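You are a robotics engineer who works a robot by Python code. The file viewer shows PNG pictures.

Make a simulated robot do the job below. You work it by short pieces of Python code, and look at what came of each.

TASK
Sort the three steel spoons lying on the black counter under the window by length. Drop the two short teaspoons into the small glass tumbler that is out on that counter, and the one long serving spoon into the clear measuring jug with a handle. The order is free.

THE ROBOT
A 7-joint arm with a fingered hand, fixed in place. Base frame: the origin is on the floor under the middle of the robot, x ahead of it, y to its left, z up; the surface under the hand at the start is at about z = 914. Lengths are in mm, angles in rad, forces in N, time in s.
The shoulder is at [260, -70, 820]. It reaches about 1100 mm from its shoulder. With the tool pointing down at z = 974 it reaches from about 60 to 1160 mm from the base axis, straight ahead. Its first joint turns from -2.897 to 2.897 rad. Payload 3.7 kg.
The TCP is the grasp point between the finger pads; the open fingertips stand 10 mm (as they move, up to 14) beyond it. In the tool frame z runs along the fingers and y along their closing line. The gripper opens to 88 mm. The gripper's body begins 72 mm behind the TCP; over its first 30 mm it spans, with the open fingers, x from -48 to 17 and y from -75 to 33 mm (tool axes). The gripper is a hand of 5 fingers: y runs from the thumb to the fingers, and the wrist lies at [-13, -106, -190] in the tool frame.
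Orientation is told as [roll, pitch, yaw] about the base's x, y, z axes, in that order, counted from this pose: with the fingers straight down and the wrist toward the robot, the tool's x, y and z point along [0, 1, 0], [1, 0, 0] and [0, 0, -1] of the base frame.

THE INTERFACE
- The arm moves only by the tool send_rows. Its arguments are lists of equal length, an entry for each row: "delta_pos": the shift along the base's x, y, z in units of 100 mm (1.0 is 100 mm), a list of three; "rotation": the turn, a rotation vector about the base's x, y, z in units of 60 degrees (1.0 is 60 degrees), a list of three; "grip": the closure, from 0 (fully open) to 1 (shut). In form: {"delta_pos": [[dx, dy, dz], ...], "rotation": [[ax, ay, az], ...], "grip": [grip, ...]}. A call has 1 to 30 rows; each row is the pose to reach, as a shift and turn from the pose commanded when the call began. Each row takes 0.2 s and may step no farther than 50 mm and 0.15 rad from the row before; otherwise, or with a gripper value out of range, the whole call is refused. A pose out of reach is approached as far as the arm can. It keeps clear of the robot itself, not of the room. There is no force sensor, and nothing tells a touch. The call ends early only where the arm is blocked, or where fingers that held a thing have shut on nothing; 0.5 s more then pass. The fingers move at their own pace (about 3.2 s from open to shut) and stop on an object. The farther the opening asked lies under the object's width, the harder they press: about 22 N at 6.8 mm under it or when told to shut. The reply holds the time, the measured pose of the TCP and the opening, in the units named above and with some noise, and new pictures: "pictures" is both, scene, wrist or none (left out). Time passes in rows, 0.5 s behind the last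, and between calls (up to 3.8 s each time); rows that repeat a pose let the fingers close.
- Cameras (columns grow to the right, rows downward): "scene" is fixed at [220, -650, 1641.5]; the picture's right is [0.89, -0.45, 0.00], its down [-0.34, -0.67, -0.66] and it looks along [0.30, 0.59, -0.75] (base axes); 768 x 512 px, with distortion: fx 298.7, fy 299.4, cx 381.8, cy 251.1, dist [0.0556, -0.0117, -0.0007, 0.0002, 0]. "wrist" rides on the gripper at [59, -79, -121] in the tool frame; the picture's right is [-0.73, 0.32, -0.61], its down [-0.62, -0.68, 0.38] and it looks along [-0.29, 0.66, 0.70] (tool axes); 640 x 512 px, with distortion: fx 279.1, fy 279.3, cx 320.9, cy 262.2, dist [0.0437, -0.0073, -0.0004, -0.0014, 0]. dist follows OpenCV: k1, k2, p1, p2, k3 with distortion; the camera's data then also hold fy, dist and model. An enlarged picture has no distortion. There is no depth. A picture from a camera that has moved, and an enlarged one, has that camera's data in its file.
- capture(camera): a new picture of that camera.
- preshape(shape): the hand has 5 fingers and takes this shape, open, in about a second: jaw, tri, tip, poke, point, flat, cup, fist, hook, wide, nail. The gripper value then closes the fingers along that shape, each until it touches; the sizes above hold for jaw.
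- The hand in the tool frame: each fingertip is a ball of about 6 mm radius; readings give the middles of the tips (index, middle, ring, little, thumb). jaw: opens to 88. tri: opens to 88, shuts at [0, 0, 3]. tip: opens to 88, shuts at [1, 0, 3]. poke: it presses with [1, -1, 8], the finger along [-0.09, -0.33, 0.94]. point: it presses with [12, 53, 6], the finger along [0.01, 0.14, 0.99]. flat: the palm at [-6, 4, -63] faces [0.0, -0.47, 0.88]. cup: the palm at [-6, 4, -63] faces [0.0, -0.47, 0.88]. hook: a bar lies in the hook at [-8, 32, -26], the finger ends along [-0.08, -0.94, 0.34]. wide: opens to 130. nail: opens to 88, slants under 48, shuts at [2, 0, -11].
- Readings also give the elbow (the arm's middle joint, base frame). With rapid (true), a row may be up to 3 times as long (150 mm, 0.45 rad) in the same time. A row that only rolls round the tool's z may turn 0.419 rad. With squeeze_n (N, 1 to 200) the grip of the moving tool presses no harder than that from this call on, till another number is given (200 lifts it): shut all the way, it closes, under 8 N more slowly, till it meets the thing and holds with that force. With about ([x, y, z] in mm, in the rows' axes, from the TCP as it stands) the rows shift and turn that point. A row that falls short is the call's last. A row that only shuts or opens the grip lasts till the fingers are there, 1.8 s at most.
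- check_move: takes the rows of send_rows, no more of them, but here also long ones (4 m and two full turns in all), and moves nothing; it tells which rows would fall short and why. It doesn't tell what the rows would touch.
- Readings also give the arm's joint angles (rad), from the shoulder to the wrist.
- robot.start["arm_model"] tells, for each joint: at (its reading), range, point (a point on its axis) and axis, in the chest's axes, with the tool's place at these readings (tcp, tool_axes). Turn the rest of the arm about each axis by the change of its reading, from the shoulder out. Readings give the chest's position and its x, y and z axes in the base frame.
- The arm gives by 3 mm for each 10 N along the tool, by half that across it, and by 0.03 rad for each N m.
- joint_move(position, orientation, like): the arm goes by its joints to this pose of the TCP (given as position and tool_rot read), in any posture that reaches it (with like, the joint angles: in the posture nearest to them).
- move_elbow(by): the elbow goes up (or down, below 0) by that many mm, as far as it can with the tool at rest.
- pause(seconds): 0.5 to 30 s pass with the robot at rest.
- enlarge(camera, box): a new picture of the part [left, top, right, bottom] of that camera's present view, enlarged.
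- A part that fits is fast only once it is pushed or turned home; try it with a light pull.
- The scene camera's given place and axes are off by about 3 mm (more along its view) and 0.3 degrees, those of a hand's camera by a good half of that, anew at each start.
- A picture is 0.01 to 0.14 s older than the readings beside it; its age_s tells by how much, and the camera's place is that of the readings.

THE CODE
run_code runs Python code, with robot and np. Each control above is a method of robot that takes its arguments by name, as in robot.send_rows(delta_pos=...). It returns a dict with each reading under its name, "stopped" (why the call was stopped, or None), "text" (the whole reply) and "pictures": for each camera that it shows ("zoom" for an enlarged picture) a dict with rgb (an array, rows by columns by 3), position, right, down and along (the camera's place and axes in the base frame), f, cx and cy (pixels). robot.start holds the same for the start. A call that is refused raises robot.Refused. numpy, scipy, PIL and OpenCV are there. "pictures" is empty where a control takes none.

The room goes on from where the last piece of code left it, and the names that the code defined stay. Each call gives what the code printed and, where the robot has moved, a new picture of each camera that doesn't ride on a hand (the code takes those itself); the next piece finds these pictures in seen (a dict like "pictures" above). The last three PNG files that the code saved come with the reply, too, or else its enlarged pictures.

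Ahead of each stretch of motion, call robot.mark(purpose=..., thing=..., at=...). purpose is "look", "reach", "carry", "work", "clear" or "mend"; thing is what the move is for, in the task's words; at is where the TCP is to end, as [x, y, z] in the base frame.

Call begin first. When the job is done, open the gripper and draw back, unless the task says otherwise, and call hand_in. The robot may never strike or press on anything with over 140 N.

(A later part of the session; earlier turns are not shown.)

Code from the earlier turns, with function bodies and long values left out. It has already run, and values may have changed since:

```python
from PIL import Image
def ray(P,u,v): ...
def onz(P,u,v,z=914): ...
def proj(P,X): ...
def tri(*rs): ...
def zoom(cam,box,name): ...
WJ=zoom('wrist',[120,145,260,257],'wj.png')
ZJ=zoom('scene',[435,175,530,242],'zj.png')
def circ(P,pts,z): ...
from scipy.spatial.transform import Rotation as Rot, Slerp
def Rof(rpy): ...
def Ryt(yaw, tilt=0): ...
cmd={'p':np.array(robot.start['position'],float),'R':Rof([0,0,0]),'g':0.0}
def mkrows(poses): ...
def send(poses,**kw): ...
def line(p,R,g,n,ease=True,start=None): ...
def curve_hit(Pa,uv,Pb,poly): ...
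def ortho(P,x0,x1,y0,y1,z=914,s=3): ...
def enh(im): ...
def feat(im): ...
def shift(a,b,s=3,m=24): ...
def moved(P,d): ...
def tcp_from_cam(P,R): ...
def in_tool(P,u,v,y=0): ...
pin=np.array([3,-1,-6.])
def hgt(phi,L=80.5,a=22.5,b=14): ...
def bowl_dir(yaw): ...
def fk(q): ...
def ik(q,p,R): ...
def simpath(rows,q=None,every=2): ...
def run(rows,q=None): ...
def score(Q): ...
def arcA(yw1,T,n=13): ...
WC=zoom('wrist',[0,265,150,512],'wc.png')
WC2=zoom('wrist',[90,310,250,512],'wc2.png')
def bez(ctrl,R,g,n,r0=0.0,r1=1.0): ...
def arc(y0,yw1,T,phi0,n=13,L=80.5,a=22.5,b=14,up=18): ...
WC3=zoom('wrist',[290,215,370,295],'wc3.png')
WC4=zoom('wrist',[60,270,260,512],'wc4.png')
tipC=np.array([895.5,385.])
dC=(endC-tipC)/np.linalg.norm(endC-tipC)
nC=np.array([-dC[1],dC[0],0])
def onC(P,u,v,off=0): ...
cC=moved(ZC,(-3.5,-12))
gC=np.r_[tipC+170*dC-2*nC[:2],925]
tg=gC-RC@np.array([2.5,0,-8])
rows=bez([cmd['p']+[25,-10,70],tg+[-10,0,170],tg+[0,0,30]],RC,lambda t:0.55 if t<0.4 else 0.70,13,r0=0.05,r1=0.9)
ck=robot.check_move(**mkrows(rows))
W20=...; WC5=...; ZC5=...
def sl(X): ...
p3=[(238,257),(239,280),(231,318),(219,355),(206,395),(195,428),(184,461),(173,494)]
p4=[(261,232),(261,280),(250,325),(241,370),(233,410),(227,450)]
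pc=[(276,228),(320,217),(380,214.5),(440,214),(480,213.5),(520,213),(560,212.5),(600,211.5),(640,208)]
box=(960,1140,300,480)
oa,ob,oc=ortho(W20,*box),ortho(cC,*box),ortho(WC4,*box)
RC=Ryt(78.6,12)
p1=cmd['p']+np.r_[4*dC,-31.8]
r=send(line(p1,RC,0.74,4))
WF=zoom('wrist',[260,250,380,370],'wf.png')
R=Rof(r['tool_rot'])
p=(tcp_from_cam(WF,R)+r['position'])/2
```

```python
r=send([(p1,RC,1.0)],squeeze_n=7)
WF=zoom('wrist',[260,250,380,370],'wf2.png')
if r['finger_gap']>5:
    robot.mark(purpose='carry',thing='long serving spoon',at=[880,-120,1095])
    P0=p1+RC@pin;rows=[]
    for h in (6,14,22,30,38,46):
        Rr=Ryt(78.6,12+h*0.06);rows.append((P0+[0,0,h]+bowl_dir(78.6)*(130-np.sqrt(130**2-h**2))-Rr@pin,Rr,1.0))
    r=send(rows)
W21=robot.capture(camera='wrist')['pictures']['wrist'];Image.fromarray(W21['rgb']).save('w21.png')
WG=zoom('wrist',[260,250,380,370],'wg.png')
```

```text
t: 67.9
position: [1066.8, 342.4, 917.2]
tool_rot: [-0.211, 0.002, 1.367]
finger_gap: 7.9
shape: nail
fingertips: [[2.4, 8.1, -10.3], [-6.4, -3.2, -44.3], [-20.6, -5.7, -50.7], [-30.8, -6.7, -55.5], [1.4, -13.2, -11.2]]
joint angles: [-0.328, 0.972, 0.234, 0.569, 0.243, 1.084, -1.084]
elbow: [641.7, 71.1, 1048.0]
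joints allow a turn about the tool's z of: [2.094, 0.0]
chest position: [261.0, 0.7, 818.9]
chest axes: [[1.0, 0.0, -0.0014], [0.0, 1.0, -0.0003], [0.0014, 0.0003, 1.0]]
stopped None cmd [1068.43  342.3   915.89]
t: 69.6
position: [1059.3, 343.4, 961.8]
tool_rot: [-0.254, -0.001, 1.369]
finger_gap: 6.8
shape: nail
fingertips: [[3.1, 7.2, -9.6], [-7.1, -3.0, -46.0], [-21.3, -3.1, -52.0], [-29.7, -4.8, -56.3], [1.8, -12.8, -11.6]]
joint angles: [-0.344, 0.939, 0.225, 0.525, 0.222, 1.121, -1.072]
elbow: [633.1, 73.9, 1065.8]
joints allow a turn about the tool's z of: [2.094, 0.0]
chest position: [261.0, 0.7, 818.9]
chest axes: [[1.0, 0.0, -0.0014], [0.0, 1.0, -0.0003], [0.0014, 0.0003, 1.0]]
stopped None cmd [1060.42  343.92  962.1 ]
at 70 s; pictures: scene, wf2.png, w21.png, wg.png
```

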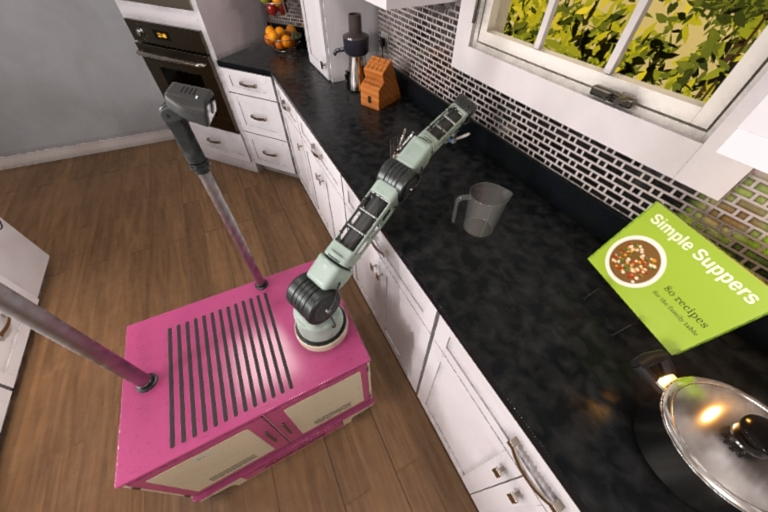

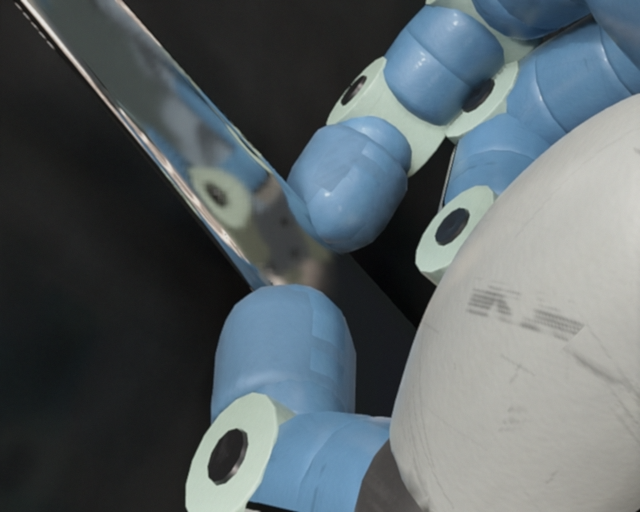

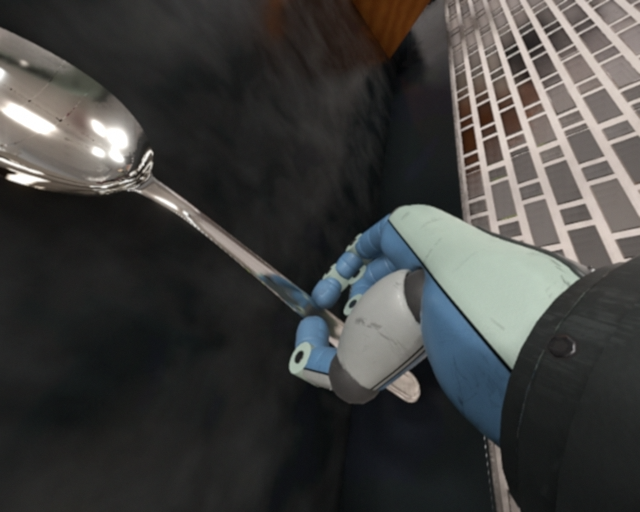

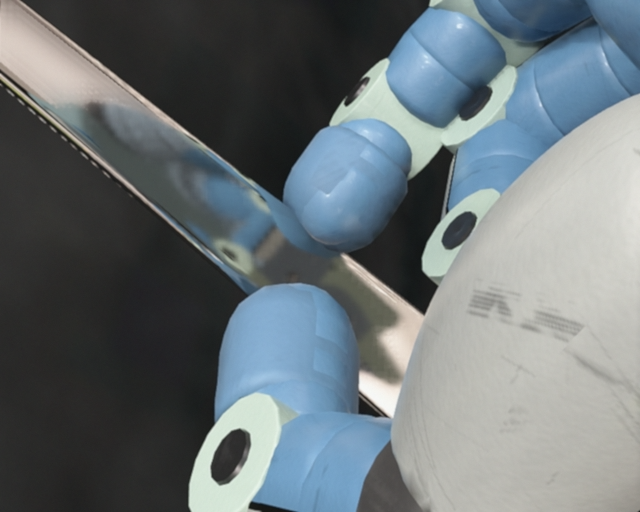

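```python
ss=np.linspace(0,80,161);prof=np.stack([172.5-ss,20*np.abs((45-ss)/45)**2.2-10.5],1)  # toward bowl, up; relative to pinch
def low(al):
    a=np.radians(al);return -(-prof[:,0]*np.sin(a)+prof[:,1]*np.cos(a)).min()
als=np.linspace(0,90,901);Hs=np.array([low(a) for a in als]);Xs=np.cumsum(Hs)*np.radians(0.1)
al0=np.interp(55.5,Hs,als);T0=12+46*0.06;print(al0)
def arcC(T,yw1,n=14):
    P0=cmd['p']+cmd['R']@pin;rows=[]
    for i in range(1,n+1):
        t=i/n;s=t*t*(3-2*t);d=(T-T0)*s;al=al0+d*1.08
        P=P0+bowl_dir(78.6)*(np.interp(al,als,Xs)-np.interp(al0,als,Xs)-12*t**5)+[0,0,low(al)-low(al0)+20*t**6]
        Rr=Ryt(78.6+(yw1-78.6)*s**3,T0+d);rows.append((P-Rr@pin,Rr,1.0))
    return rows
rows=arcC(70,76);print(np.array([x[0] for x in rows]).round())
for yw2 in (20,30,40,50,60):
    Rr=Ryt(yw2,74);rr=line(np.array([885,-130,1255])-Rr@pin,Rr,1,20,start=rows[-1]);rr+=line(np.array([885,-130,1100])-Rr@pin,Rr,1,8,start=rr[-1])
    Q=run(rows+rr);print(yw2,score(Q),Q[14],Q[34],Q[-1],fk(Q[-1])[2][3].round())
print(robot.check_move(**mkrows(rows))['text'])
```

```text
19.30075163615181
[[1060.  344.  964.]
 [1057.  345.  970.]
 [1053.  345.  979.]
 [1047.  347.  991.]
 [1039.  348. 1004.]
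 [1029.  350. 1019.]
 [1016.  353. 1034.]
 [1003.  355. 1047.]
 [ 989.  358. 1059.]
 [ 975.  361. 1069.]
 [ 964.  363. 1077.]
 [ 955.  365. 1085.]
 [ 951.  366. 1092.]
 [ 952.  365. 1100.]]
20 (4.26, 0.49, 0.16) [-1.05  0.43 -0.58  1.44 -0.25  0.05 -0.87] [-1.4   0.4  -1.71  1.55 -0.33  0.39 -0.65] [-1.36  0.6  -1.71  1.89 -0.27  0.06 -0.51] [ 355.  177. 1208.]
30 (4.28, 0.49, 0.16) [-1.05  0.43 -0.58  1.44 -0.25  0.05 -0.87] [-1.57  0.25 -1.77  1.61 -0.39  0.3  -0.75] [-1.42  0.45 -1.71  1.95 -0.32 -0.08 -0.63] [ 330.  122. 1242.]
40 (4.93, 0.49, 0.16) [-1.05  0.43 -0.58  1.44 -0.25  0.05 -0.87] [-1.98  0.11 -2.08  1.64 -0.36  0.23 -0.93] [-1.52  0.27 -1.72  1.98 -0.36 -0.17 -0.79] [ 308.   46. 1272.]
50 (9.4, -1.26, 1.1) [-1.05  0.43 -0.58  1.44 -0.25  0.05 -0.87] [-2.49  0.08 -2.61  1.66  0.44  0.22 -1.81] [-2.59  0.03 -2.67  2.    2.86  0.19 -4.26] [ 290.  -65. 1288.]
60 (6.69, -0.59, 0.35) [-1.05  0.43 -0.58  1.44 -0.25  0.05 -0.87] [-0.21 -0.06 -0.34  1.66  0.9   0.33 -2.36] [-0.28 -0.03 -0.42  1.99  2.09  0.32 -3.59] [ 290.  -78. 1288.]
every row is in reach
fingertips at the last pose, as now bent (base frame): [[943.0, 377.0, 1101.0], [910.0, 374.0, 1123.0], [909.0, 373.0, 1138.0], [908.0, 372.0, 1148.0], [936.0, 357.0, 1103.0]]
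at 70 s; pictures: scene
```

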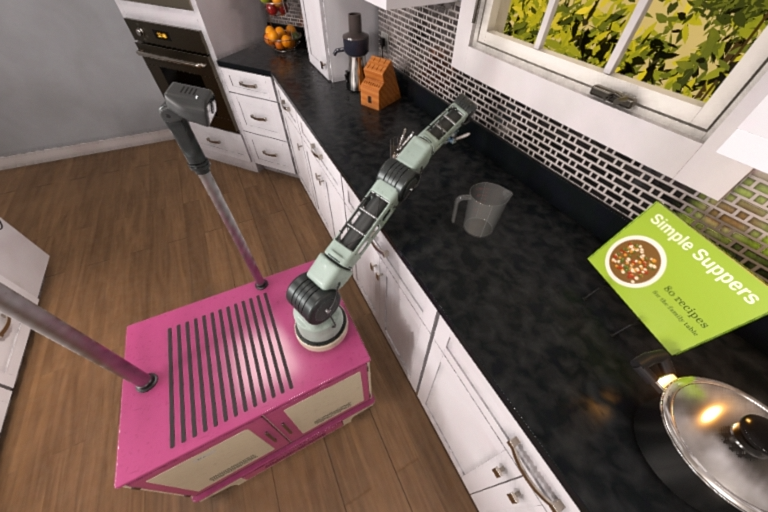

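```python
r=send(rows,pictures='wrist')
W22=r['pictures']['wrist'];Image.fromarray(W22['rgb']).save('w22.png')
WG=zoom('wrist',[260,250,380,370],'wg.png')
ZC7=zoom('scene',[360,80,480,170],'zc7.png')
```

```text
t: 73.1
position: [950.6, 367.3, 1101.1]
tool_rot: [-1.224, 0.003, 1.328]
finger_gap: 0.1
shape: nail
fingertips: [[2.9, 4.5, -10.4], [-6.9, -2.5, -39.8], [-21.2, -5.8, -46.5], [-29.5, -6.2, -51.1], [2.0, -5.8, -11.4]]
joint angles: [-1.051, 0.421, -0.576, 1.44, -0.297, 0.061, -0.824]
elbow: [390.8, 112.7, 1231.5]
joints allow a turn about the tool's z of: [1.222, -2.094]
chest position: [260.7, 0.9, 819.0]
chest axes: [[1.0, 0.0001, -0.0011], [-0.0001, 1.0, -0.0005], [0.0011, 0.0005, 1.0]]
stopped in row 14: the held thing left the tool; the commanded pose is now the measured one
stopped stopped in row 14: the held thing left the tool; the commanded pose is now the measured one cmd [ 951.97  365.48 1099.9 ]
at 73 s; pictures: scene, w22.png, wg.png, zc7.png
```

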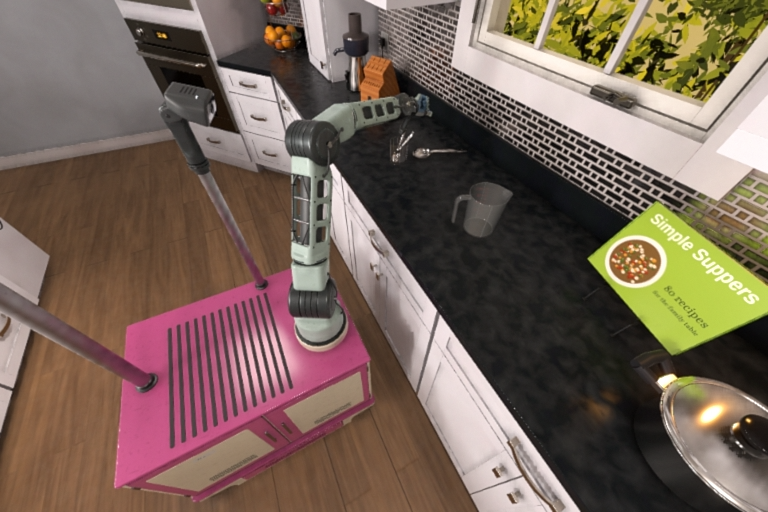

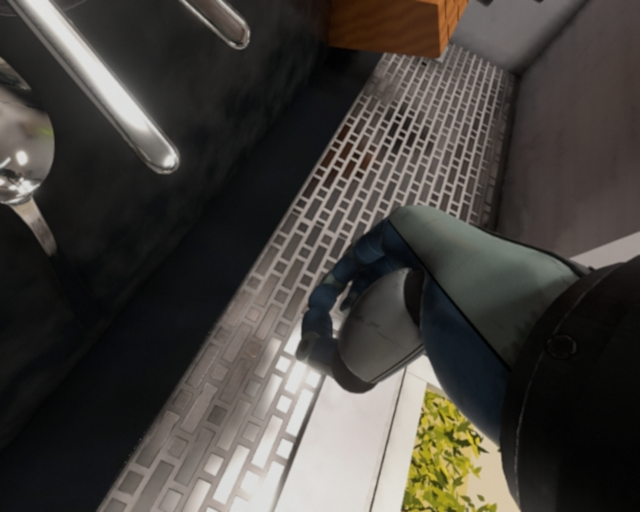

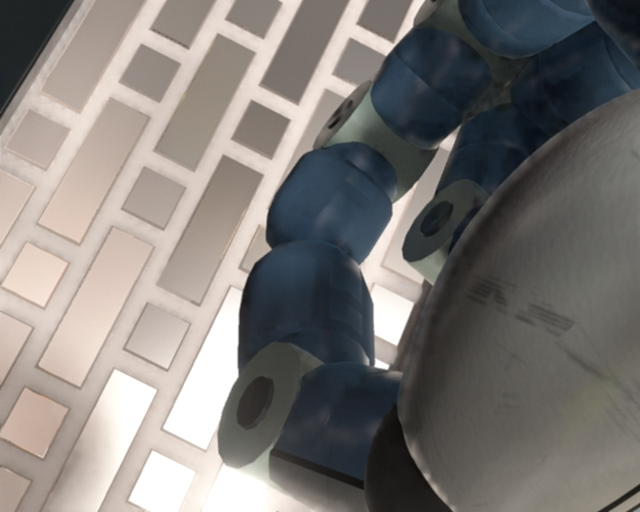

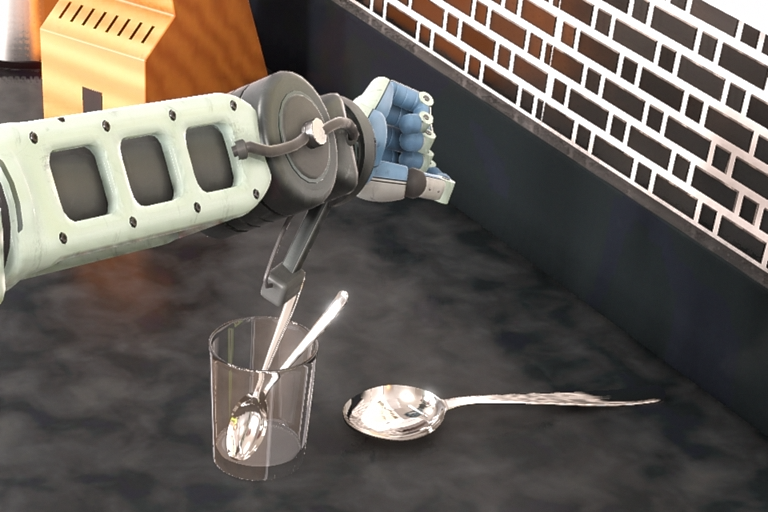

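```python
R=Rof(r['tool_rot']);cmd['R']=R;cmd['p']=(np.array(r['position'])+tcp_from_cam(W22,R))/2;print(cmd['p'])
def bright(P,name,gam=0.7,k=390):
    Image.fromarray(np.clip((P['rgb'].astype(float)/255)**gam*k,0,255).astype(np.uint8)).save(name)
WD=zoom('wrist',[0,80,200,340],'wd.png');bright(WD,'wd.png',0.6)
ZD=zoom('scene',[408,132,472,174],'zd.png');bright(ZD,'zd.png')
ZE=zoom('scene',[370,110,445,170],'ze.png')
```

```text
[ 950.66  367.02 1100.76]
at 73 s; pictures: wd.png, zd.png, ze.png
```

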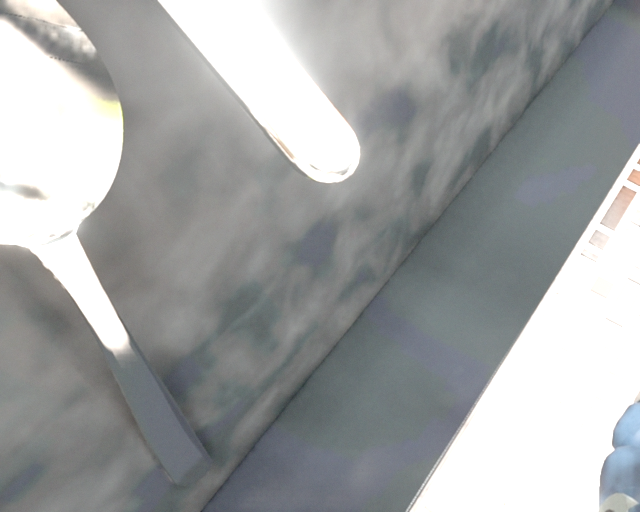

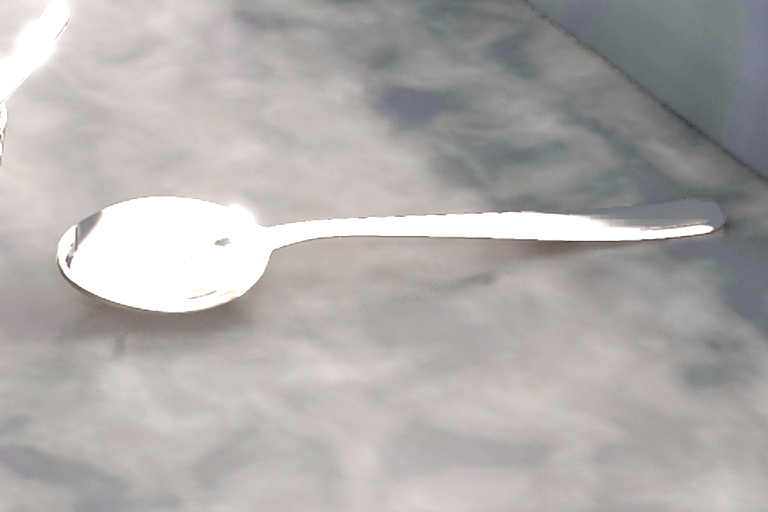

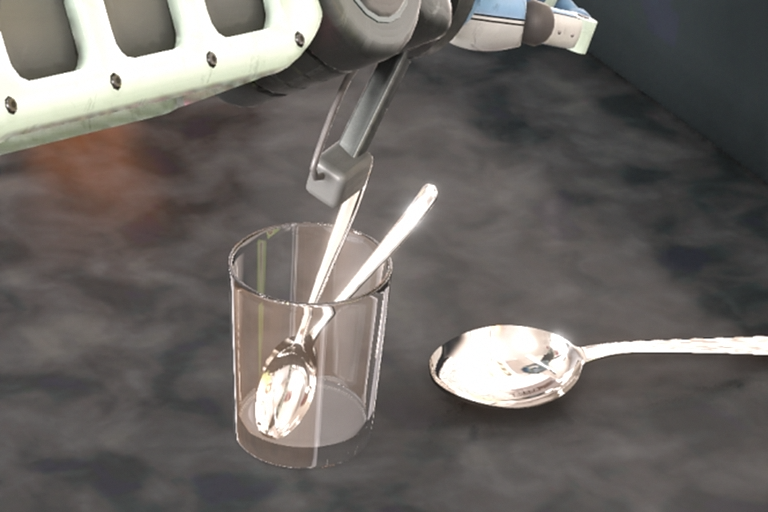

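```python
cD=moved(ZD,(-3.0,-11))
neck=tri(ray(WD,55,240),ray(cD,270,238));end=tri(ray(WD,195,478),ray(cD,725,215));print(neck,end)
neck=neck[0];end=end[0];dC=(end-neck)[:2];dC/=np.linalg.norm(dC);nC=np.array([-dC[1],dC[0],0]);tipC=neck[:2]-80*dC
yawC=np.degrees(np.arctan2(-dC[1],-dC[0]))-90;print(tipC,yawC,sl(end))
def Rytr(yaw,T,rho): return Rot.from_rotvec(bowl_dir(yaw)*np.radians(rho)).as_matrix()@Ryt(yaw,T)
RC=Rytr(yawC,15,15);hold_t=np.array([2.5,-1.5,-8.5])
tg=np.r_[tipC+160*dC,926.3]-RC@hold_t
robot.mark(purpose='mend',thing='long serving spoon',at=tg.tolist())
rows=bez([cmd['p']+[50,-15,-10],tg+[-8,0,90],tg+[0,0,26]],RC,0.70,13,r0=0.0,r1=0.97)
Q=run(rows);print(tg,score(Q),Q[-1],fk(Q[-1])[2][[3,5]].round())
print('camera to teaspoon end',min(np.linalg.norm(p+R_@np.array([59,-79,-121])-[878,368,1040]) for p,R_,g in rows))
ck=robot.check_move(**mkrows(rows));print(ck['text'])
if 'every row is in reach' in ck['text'] and fk(Q[-1])[2][3][2]>1020:
    r=send(rows,pictures='wrist',squeeze_n=200);W23=r['pictures']['wrist'];Image.fromarray(W23['rgb']).save('w23.png')
    WC8=zoom('wrist',[100,170,380,400],'wc8.png')
    ZC8=zoom('scene',[400,122,472,170],'zc8.png');bright(ZC8,'zc8.png',0.7,330)
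```

```text
(array([966.05, 355.17, 932.48]), [0.006713156024498245, 0.006713156024403602]) (array([1148.03,  313.96,  916.22]), [0.1486331320871301, 0.1486331320867215])
[888.02 372.83] 77.24048882646545 [266.6  -0.  916.2]
[1048.46  335.98  918.61] (2.61, 0.04, 0.18) [-0.45  1.15  0.08  0.08  0.09  1.49 -0.99] [[ 658.  127.  973.]
 [ 996.  290. 1151.]]
camera to teaspoon end 76.92240656452104
every row is in reach
fingertips at the last pose, as now bent (base frame): [[1044.0, 343.0, 953.0], [1047.0, 344.0, 985.0], [1058.0, 341.0, 996.0], [1066.0, 341.0, 1003.0], [1043.0, 333.0, 956.0]]
at 73 s; pictures: scene
```

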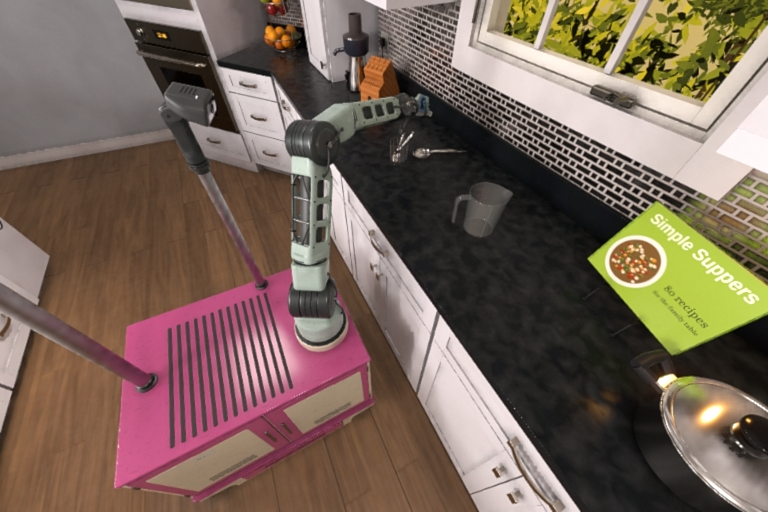

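```python
for s_,T,rho in [(160,18,8),(155,18,10),(155,20,10),(150,20,12),(155,22,12),(160,15,5)]:
    RC=Rytr(yawC,T,rho);tg=np.r_[tipC+s_*dC,926.5]-RC@hold_t
    rows=bez([cmd['p']+[50,-15,-10],tg+[-8,0,90],tg+[0,0,22]],RC,0.70,13,r0=0.0,r1=1.0)
    Q=run(rows);print(s_,T,rho,score(Q),Q[-1],fk(Q[-1])[2][[3,5]].round().tolist(),min(fk(q)[2][3][2] for q in Q).round())
```

```text
160 18 8 (1.97, 0.61, 0.14) [-0.39  0.89  0.16  0.64  0.12  1.08 -1.05] [[619.0, 84.0, 1081.0], [986.0, 270.0, 1138.0]] 1081.0
155 18 10 (1.97, 0.6, 0.14) [-0.41  0.9   0.13  0.63  0.11  1.11 -1.04] [[617.0, 90.0, 1080.0], [983.0, 277.0, 1141.0]] 1080.0
155 20 10 (1.89, 0.65, 0.13) [-0.41  0.87  0.13  0.68  0.1   1.06 -1.05] [[610.0, 88.0, 1089.0], [977.0, 279.0, 1140.0]] 1089.0
150 20 12 (1.89, 0.64, 0.13) [-0.43  0.87  0.1   0.67  0.09  1.09 -1.05] [[608.0, 95.0, 1088.0], [973.0, 286.0, 1142.0]] 1088.0
155 22 12 (1.85, 0.65, 0.13) [-0.43  0.87  0.1   0.69  0.07  1.05 -1.06] [[607.0, 94.0, 1091.0], [972.0, 286.0, 1140.0]] 1091.0
160 15 5 (2.02, 0.6, 0.15) [-0.36  0.9   0.2   0.64  0.16  1.09 -1.04] [[624.0, 75.0, 1078.0], [993.0, 258.0, 1136.0]] 1078.0
at 73 s; pictures: none, as the robot has not moved
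```

```python
RC=Rytr(yawC,18,10);tg=np.r_[tipC+157*dC,926.5]-RC@hold_t
robot.mark(purpose='mend',thing='long serving spoon',at=tg.tolist())
rows=bez([cmd['p']+[50,-15,-10],tg+[-8,0,90],tg+[0,0,22]],RC,0.72,13,r0=0.0,r1=1.0)
r=send(rows,pictures='wrist',squeeze_n=200);W23=r['pictures']['wrist'];Image.fromarray(W23['rgb']).save('w23.png')
WC8=zoom('wrist',[100,170,380,400],'wc8.png')
ZC8=zoom('scene',[400,122,472,170],'zc8.png');bright(ZC8,'zc8.png',0.7,330)
```

```text
t: 76.3
position: [1046.6, 337.9, 940.6]
tool_rot: [-0.312, 0.173, 1.346]
finger_gap: 24.9
shape: nail
fingertips: [[0.8, 18.2, -10.8], [-7.7, -3.1, -39.0], [-21.2, -5.8, -46.5], [-30.5, -6.5, -51.5], [1.7, -19.5, -10.9]]
joint angles: [-0.401, 0.902, 0.147, 0.618, 0.099, 1.115, -1.033]
elbow: [624.0, 88.4, 1076.9]
joints allow a turn about the tool's z of: [2.269, -0.175]
chest position: [261.0, 0.8, 818.9]
chest axes: [[1.0, 0.0, -0.0015], [0.0, 1.0, -0.0004], [0.0015, 0.0004, 1.0]]
stopped None cmd [1046.07  337.26  941.04]
at 76 s; pictures: scene, w23.png, wc8.png, zc8.png
```

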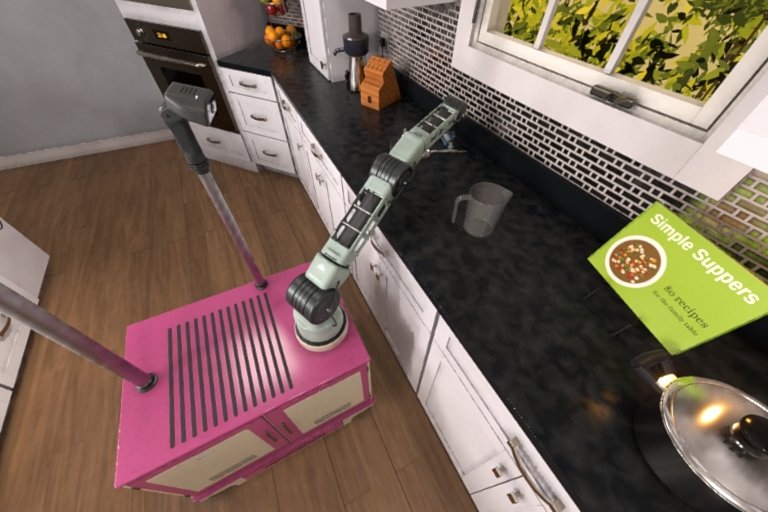

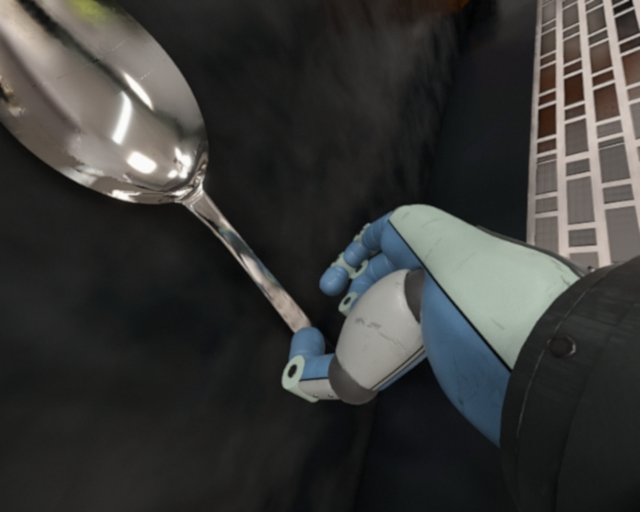

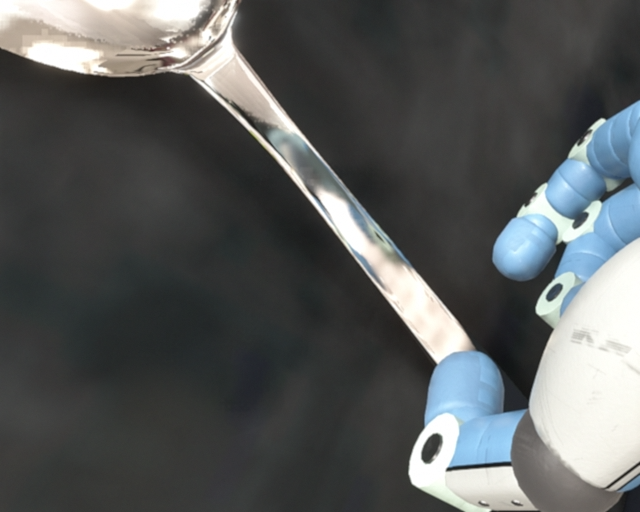

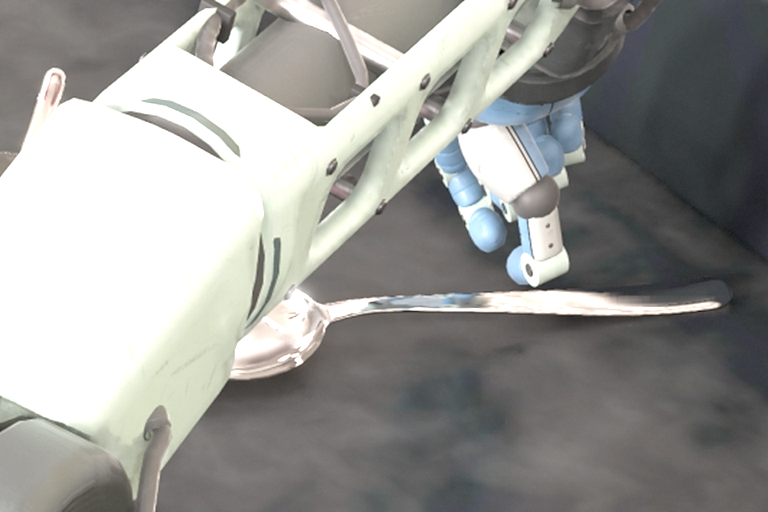

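```python
c8=moved(ZC8,(-3.0,-11))
print('neck',sl(tri(ray(WC8,212,58),ray(c8,328,313))[0]))
pc=[(328,313),(375,304),(420,302.5),(470,302.5),(520,302.5),(570,303),(620,302)]
for uv in [(275,134),(335,205),(390,270),(425,312),(450,344)]: print(uv,sl(curve_hit(WC8,uv,c8,pc)[0]))
R=Rof(r['tool_rot']);p=(tcp_from_cam(WC8,R)+r['position'])/2;print(p,cmd['p'])
for t,a,b in ((r['fingertips'][0],(521,251),(488,232)),(r['fingertips'][4],(467,385),(522,265))): print(sl(p+R@np.array(t)),sl(tri(ray(WC8,*a),ray(c8,*b))[0]))
print('hold',sl(p+R@hold_t))
```

```text
neck [ 80.5  -0.4 932.9]
(275, 134) [ 97.7  -1.7 934.6]
(335, 205) [117.6  -1.2 932.8]
(390, 270) [140.4   0.3 928.9]
(425, 312) [157.7   1.3 926. ]
(450, 344) [172.1   1.7 923.8]
[1046.88  338.19  940.1 ] [1046.07  337.26  941.04]
[158.6  21.  946.9] [158.6  22.6 946.1]
[157.6 -16.2 953.2] [157.7 -15.9 952.8]
hold [157.6   1.1 947.6]
at 76 s; pictures: none, as the robot has not moved
```

```python
p1=cmd['p']+[0,0,-21.6]
robot.mark(purpose='reach',thing='long serving spoon',at=p1.tolist())
r=send(line(p1,RC,0.74,4)+[(p1,RC,1.0)],squeeze_n=15,pictures='wrist')
W24=r['pictures']['wrist'];Image.fromarray(W24['rgb']).save('w24.png')
WG=zoom('wrist',[260,250,380,370],'wg.png')
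ZC9=zoom('scene',[420,132,472,167],'zc9.png')
```

```text
t: 79.1
position: [1045.9, 337.2, 920.7]
tool_rot: [-0.314, 0.173, 1.349]
finger_gap: 1.6
shape: nail
fingertips: [[4.4, 3.3, -11.6], [-7.1, -3.1, -44.5], [-20.4, -6.4, -51.0], [-30.3, -7.2, -56.5], [2.2, -8.5, -13.1]]
joint angles: [-0.394, 0.888, 0.152, 0.693, 0.101, 1.054, -1.045]
elbow: [614.0, 85.5, 1082.5]
joints allow a turn about the tool's z of: [2.269, -0.175]
chest position: [260.9, 0.8, 818.9]
chest axes: [[1.0, 0.0, -0.0014], [0.0, 1.0, -0.0003], [0.0014, 0.0003, 1.0]]
stopped None cmd [1046.07  337.26  919.44]
at 79 s; pictures: scene, w24.png, wg.png, zc9.png
```

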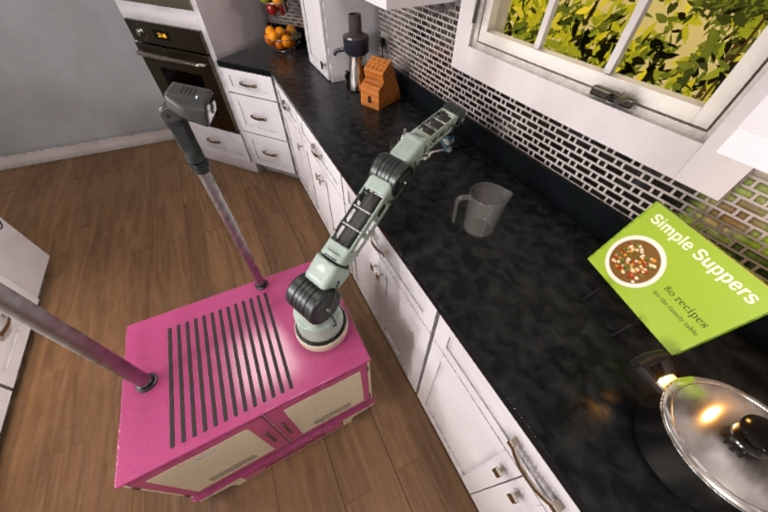

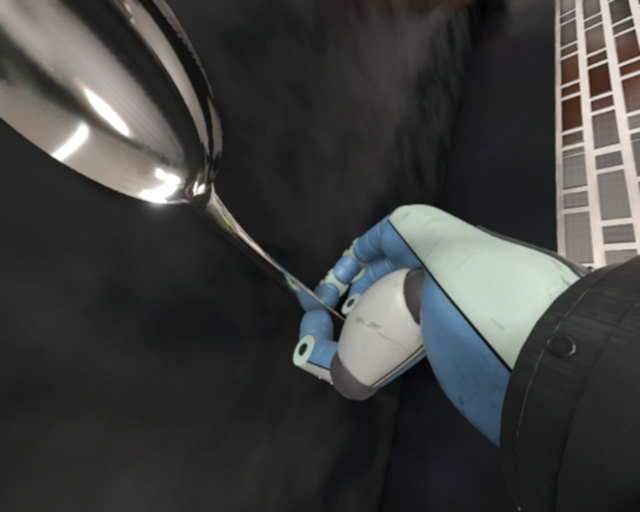

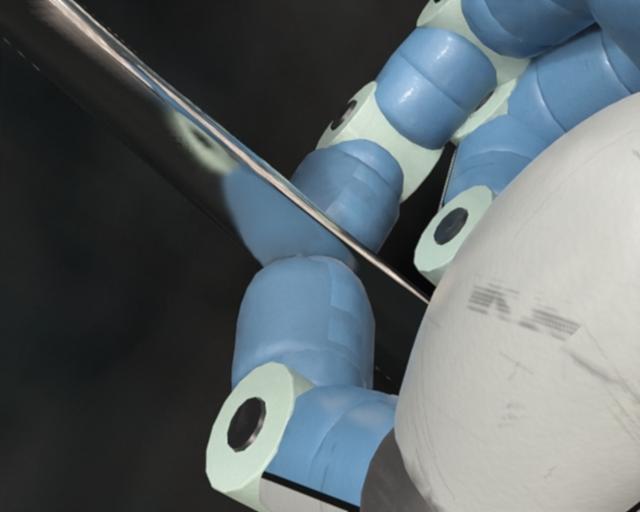

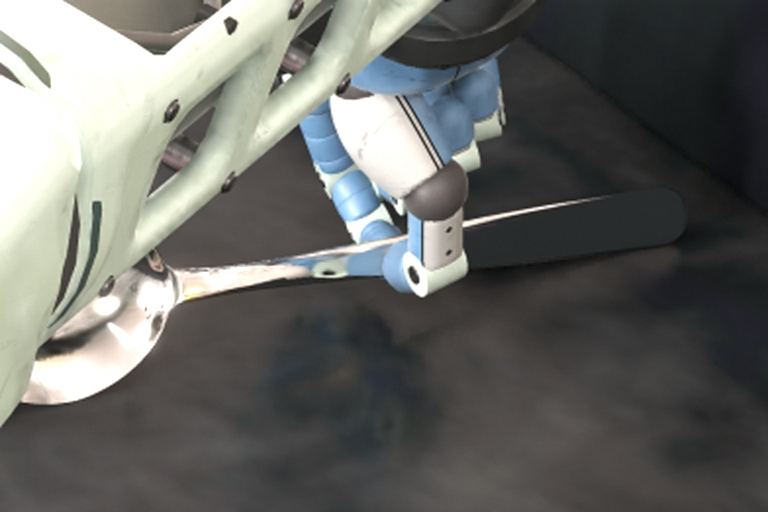

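```python
robot.mark(purpose='carry',thing='long serving spoon',at=[875,-130,1100])
pinC=np.array([3,-2,-11.5]);P0=cmd['p']+cmd['R']@pinC;rows=[]
for h in (6,14,22,31,40,49,56):
    Rr=Rytr(yawC,18+h/56*6,10*(1-h/56));rows.append((P0+[0,0,h]+bowl_dir(yawC)*6*(h/56)**2-Rr@pinC,Rr,1.0))
Q=run(rows);print(score(Q),Q[-1],min(fk(q)[2][3][2] for q in Q).round())
r=send(rows,pictures='wrist')
W25=r['pictures']['wrist'];Image.fromarray(W25['rgb']).save('w25.png')
WG=zoom('wrist',[260,250,380,370],'wg.png')
ZC10=zoom('scene',[410,115,485,165],'zc10.png')
```

```text
(0.34, 0.66, 0.04) [-0.34  0.76  0.22  0.87  0.17  0.83 -1.12] 1083.0
t: 81.0
position: [1042.3, 338.9, 975.9]
tool_rot: [-0.422, 0.0, 1.347]
finger_gap: 0.2
shape: nail
fingertips: [[3.2, 1.7, -11.6], [-6.9, -2.2, -48.9], [-20.5, -3.9, -54.9], [-30.8, -4.3, -58.9], [1.2, -7.3, -11.6]]
joint angles: [-0.339, 0.757, 0.223, 0.866, 0.166, 0.833, -1.11]
elbow: [590.0, 54.8, 1131.8]
joints allow a turn about the tool's z of: [2.443, -0.349]
chest position: [261.0, 0.8, 818.9]
chest axes: [[1.0, 0.0, -0.0014], [0.0, 1.0, -0.0003], [0.0014, 0.0003, 1.0]]
stopped None cmd [1041.6   340.08  976.36]
at 81 s; pictures: scene, w25.png, wg.png, zc10.png
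```

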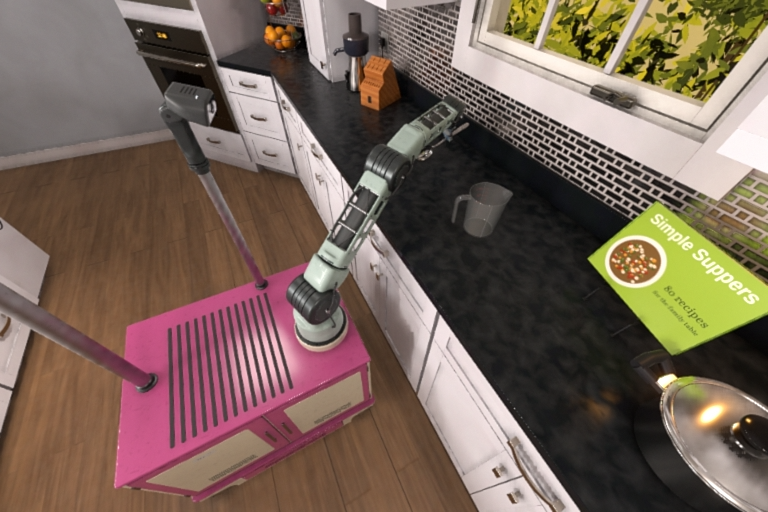

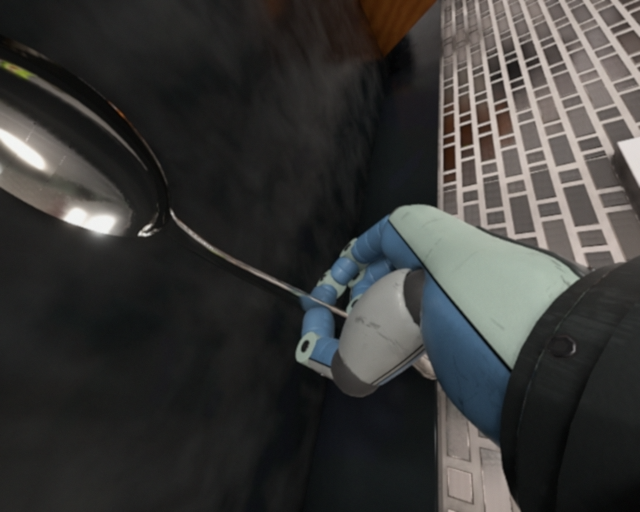

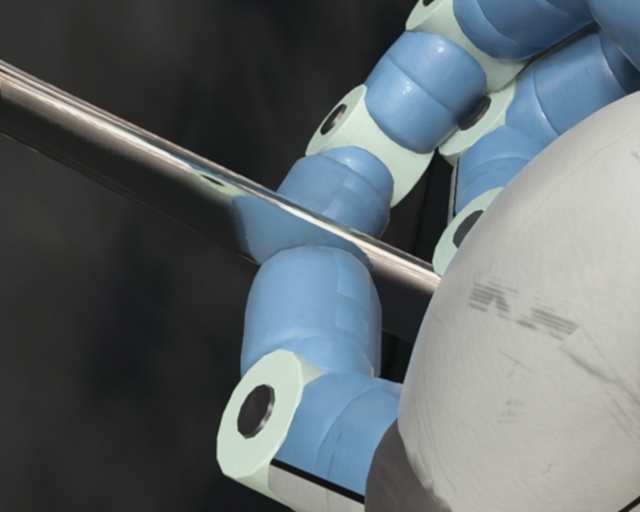

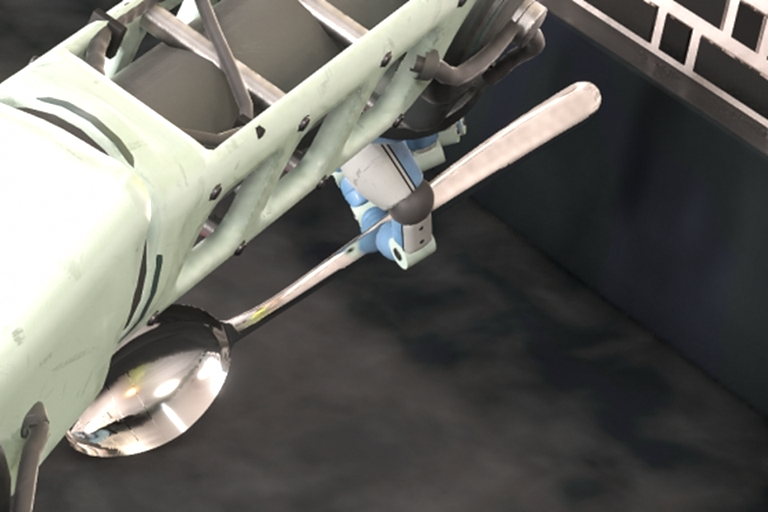

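```python
P0=cmd['p']+cmd['R']@pinC;rows=[];n=14;ph0=22.5
for i in range(1,n+1):
    t=i/n;s=t*t*(3-2*t);phi=ph0+54*s
    P=P0+bowl_dir(yawC)*0.6*116*(np.cos(np.radians(ph0))-np.cos(np.radians(phi)))+[0,0,hgt(phi,116,41,25)-hgt(ph0,116,41,25)+3*s+14*t**5]
    Rr=Ryt(yawC,24+49*s);rows.append((P-Rr@pinC,Rr,1.0))
print(rows[-1][0],score(run(rows)),'camera to teaspoon end',min(np.linalg.norm(p+R_@np.array([59,-79,-121])-[878,368,1040]) for p,R_,g in rows))
r=send(rows,pictures='wrist')
W26=r['pictures']['wrist'];Image.fromarray(W26['rgb']).save('w26.png')
WG=zoom('wrist',[260,250,380,370],'wg.png')
ZC11=zoom('scene',[365,70,500,170],'zc11.png')
```

```text
[ 999.07  349.71 1082.92] (1.5, 0.83, 0.11) camera to teaspoon end 72.84454475166771
t: 84.3
position: [999.9, 349.6, 1084.5]
tool_rot: [-1.271, 0.006, 1.348]
finger_gap: 0.2
shape: nail
fingertips: [[3.2, 1.7, -11.6], [-6.9, -2.2, -48.9], [-20.5, -3.9, -54.9], [-30.8, -4.3, -58.9], [2.0, -7.4, -12.1]]
joint angles: [-0.862, 0.469, -0.419, 1.398, -0.204, -0.019, -0.998]
elbow: [430.8, 104.7, 1218.0]
joints allow a turn about the tool's z of: [3.491, -1.92]
chest position: [260.8, 0.9, 818.9]
chest axes: [[1.0, 0.0, -0.0012], [0.0, 1.0, -0.0005], [0.0012, 0.0005, 1.0]]
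stopped None cmd [ 999.07  349.71 1082.92]
at 84 s; pictures: scene, w26.png, wg.png, zc11.png
```

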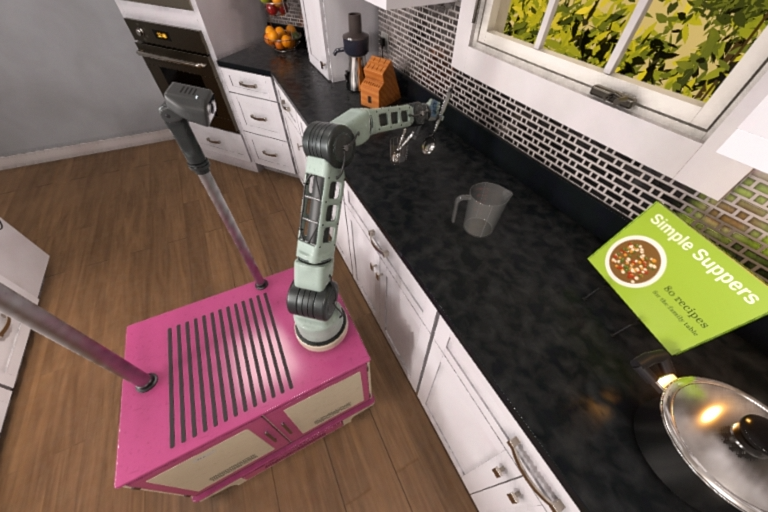

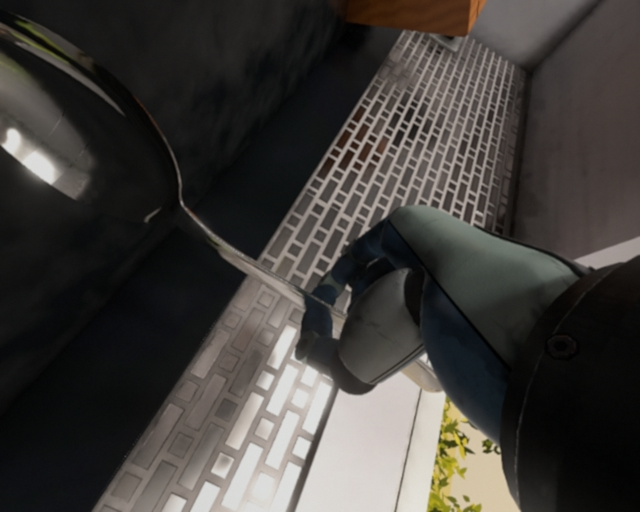

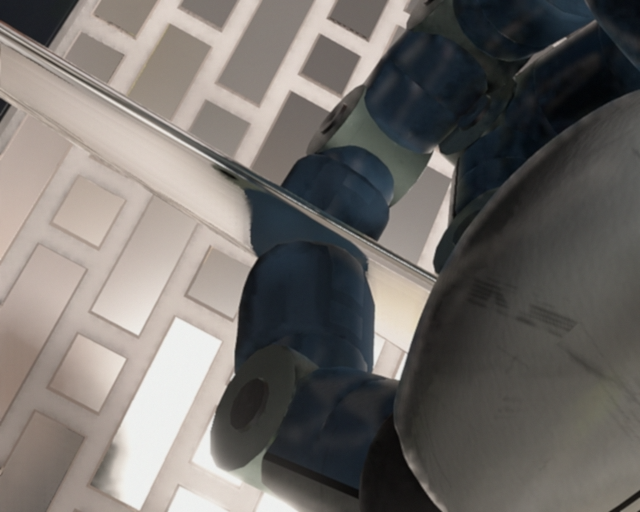

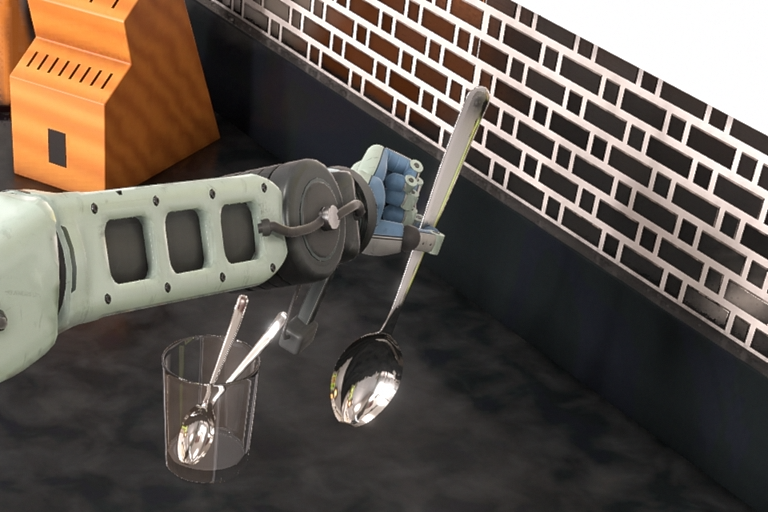

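```python
R=Rof(r['tool_rot']);p=tcp_from_cam(W26,R);c=moved(ZC11,(-3.5,-12.5))
X,e=tri(ray(W26,180,211),ray(c,385,334));neck_t=R.T@(X-p);print('neck',X,e,neck_t)
Xe,e=tri(ray(W26,438,388),ray(c,482,88));print('end',Xe,e,R.T@(Xe-p),np.linalg.norm(Xe-X))
for z in (920,925,930,935,940):
    T_=onz(c,348,424,z);print(T_,np.linalg.norm(T_-X).round(1),R.T@(T_-p))
print('jug handle top bend',tri(ray(moved(ZJ,(-1,-7)),215,160),ray(moved(WJ,(0,-2.4)),135,250)))
tip_t=np.array([160,-2,-8.])
for yw in (25,30,35,40):
    Rr=Ryt(yw,76);tgt=np.array([853,-110,1084])-Rr@tip_t
    rows=bez([cmd['p']+[0,-80,70],tgt+[40,130,25],tgt],Rr,1.0,22)
    rr=line(np.array([848,-101,945])-Ryt(yw,72)@tip_t,Ryt(yw,72),1,8,start=rows[-1]);Q=run(rows+rr)
    print(yw,tgt,score(Q),Q[-1],fk(Q[-1])[2][3].round(),'cam',(rr[-1][0]+rr[-1][1]@np.array([59,-79,-121])).round(),rr[-1][0].round())
print(np.array([x[0]+x[1]@tip_t for x in rows]).round()[::2])
```

```text
neck [ 960.17  348.85 1011.24] [1.10493331190365, 1.104933311903443] [ 80.54  -9.5  -16.16]
end [1026.02  356.97 1183.74] [0.6516854187352003, 0.6516854187349914] [-102.82   11.93   -7.5 ] 184.8171396692053
[950.42 371.36 920.  ] 94.5 [171.88  10.84  -3.09]
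[945.38 364.37 925.  ] 88.9 [168.14   2.88  -7.77]
[940.34 357.38 930.  ] 84.1 [164.4   -5.08 -12.45]
[935.31 350.39 935.  ] 80.2 [160.67 -13.04 -17.13]
[930.27 343.39 940.  ] 77.5 [156.93 -21.   -21.81]
jug handle top bend (array([ 778.57,  -75.09, 1047.97]), [3.5386753051567603, 3.5386753051567372])
25 [ 874.45 -151.27 1237.31] (2.35, 0.61, 0.15) [-1.43  0.48 -1.74  1.96 -0.27 -0.02 -0.62] [ 331.  134. 1237.] cam [ 746.  -64. 1076.] [ 874. -152. 1095.]
30 [ 877.97 -149.24 1237.31] (2.45, 0.59, 0.15) [-1.46  0.41 -1.74  1.97 -0.32 -0.07 -0.65] [ 321.  103. 1252.] cam [ 743.  -73. 1076.] [ 878. -149. 1095.]
35 [ 881.29 -146.92 1237.31] (2.75, 0.58, 0.18) [-1.49  0.33 -1.73  1.98 -0.41 -0.12 -0.65] [ 313.   71. 1264.] cam [ 741.  -83. 1076.] [ 882. -147. 1095.]
40 [ 884.4  -144.31 1237.31] (3.83, 0.58, 0.34) [-1.3  -0.06 -1.27  1.99 -2.14  0.28  0.78] [ 294.  -94. 1287.] cam [ 740.  -92. 1076.] [ 886. -143. 1095.]
[[ 945.  350.  941.]
 [ 943.  320.  961.]
 [ 936.  276.  987.]
 [ 925.  218. 1014.]
 [ 912.  152. 1041.]
 [ 897.   85. 1062.]
 [ 883.   22. 1078.]
 [ 871.  -31. 1086.]
 [ 862.  -70. 1088.]
 [ 856.  -96. 1086.]
 [ 853. -108. 1084.]]
at 84 s; pictures: none, as the robot has not moved
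```

```python
tip_t=np.array([162,-9,-15.]);JUG=np.array([858.5,-117.])
Rr=Ryt(25,75);tgt=np.array([853,-106,1085])-Rr@tip_t
rows=bez([cmd['p']+[0,-70,60],tgt+[40,130,25],tgt],Rr,1.0,24)
ck=robot.check_move(**mkrows(rows));print(ck['text'])
if 'every row is in reach' in ck['text']:
    r=send(rows,pictures='wrist')
    W27=r['pictures']['wrist'];Image.fromarray(W27['rgb']).save('w27.png')
    ZJ2=zoom('scene',[410,100,590,245],'zj2.png')
```

```text
every row is in reach
fingertips at the last pose, as now bent (base frame): [[882.0, -142.0, 1237.0], [864.0, -113.0, 1258.0], [861.0, -112.0, 1273.0], [860.0, -112.0, 1283.0], [873.0, -146.0, 1239.0]]
t: 89.5
position: [885.0, -155.2, 1237.1]
tool_rot: [-1.306, 0.002, 0.438]
finger_gap: 0.2
shape: nail
fingertips: [[3.2, 1.7, -11.6], [-6.9, -2.2, -48.9], [-20.5, -3.9, -54.9], [-30.8, -4.3, -58.9], [2.9, -7.2, -12.5]]
joint angles: [-1.494, 0.339, -1.784, 1.649, -0.337, 0.265, -0.724]
elbow: [311.9, 74.9, 1260.9]
joints allow a turn about the tool's z of: [4.189, -2.618]
chest position: [260.6, 0.5, 819.0]
chest axes: [[1.0, 0.0, -0.001], [0.0, 1.0, 0.0], [0.001, 0.0, 1.0]]
stopped None cmd [ 885.   -153.33 1237.6 ]
at 89 s; pictures: scene, w27.png, zj2.png
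```

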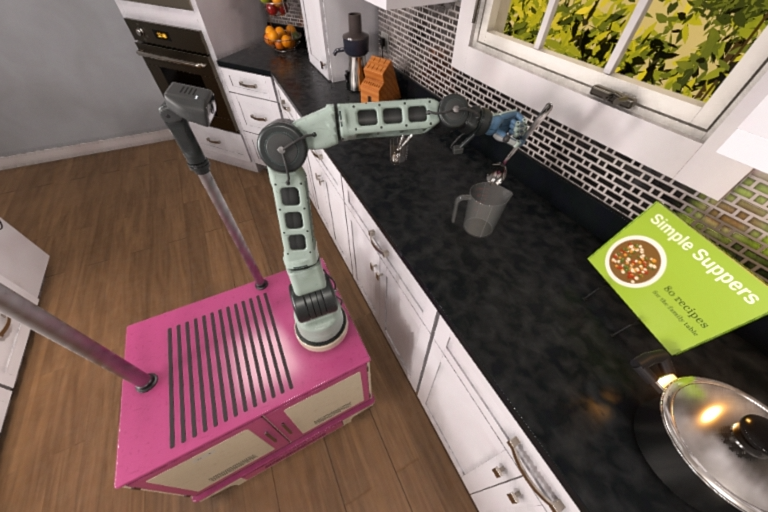

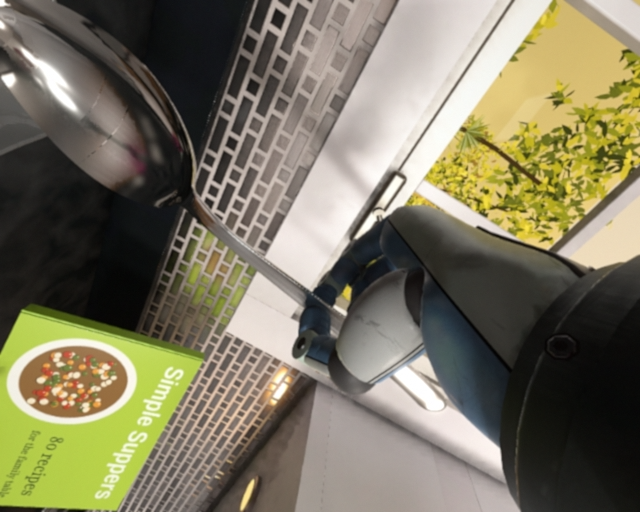

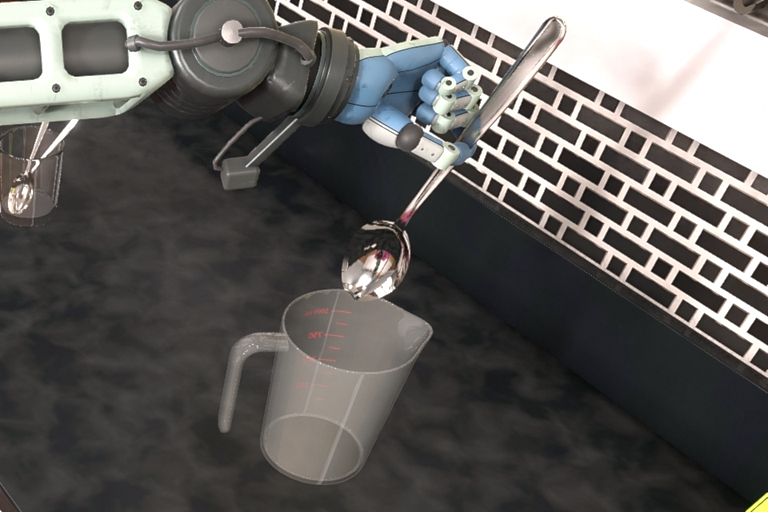

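```python
R=Rof(r['tool_rot']);p=tcp_from_cam(W27,R);c=moved(ZJ2,(-2,-7))
X,e=tri(ray(W27,191,199),ray(c,402,222));print('neck',X,e,R.T@(X-p))
for z in (1075,1080,1085,1090):
    T_=onz(c,358,297,z);print(T_,np.linalg.norm(T_-X).round(1),R.T@(T_-p))
print(proj(c,W27['position']))
WG=zoom('wrist',[260,250,380,370],'wg.png')
```

```text
neck [ 870.51 -123.84 1164.92] [1.21729757642419, 1.217297576424237] [ 79.55   0.52 -14.83]
[ 878.68  -98.75 1075.  ] 93.7 [171.34  18.75  -9.88]
[ 872.89 -103.56 1080.  ] 87.3 [166.03  11.45  -9.36]
[ 867.09 -108.36 1085.  ] 81.5 [160.73   4.15  -8.84]
[ 861.3  -113.16 1090.  ] 76.2 [155.42  -3.14  -8.32]
[[257.23 170.27]]
at 89 s; pictures: wg.png
```

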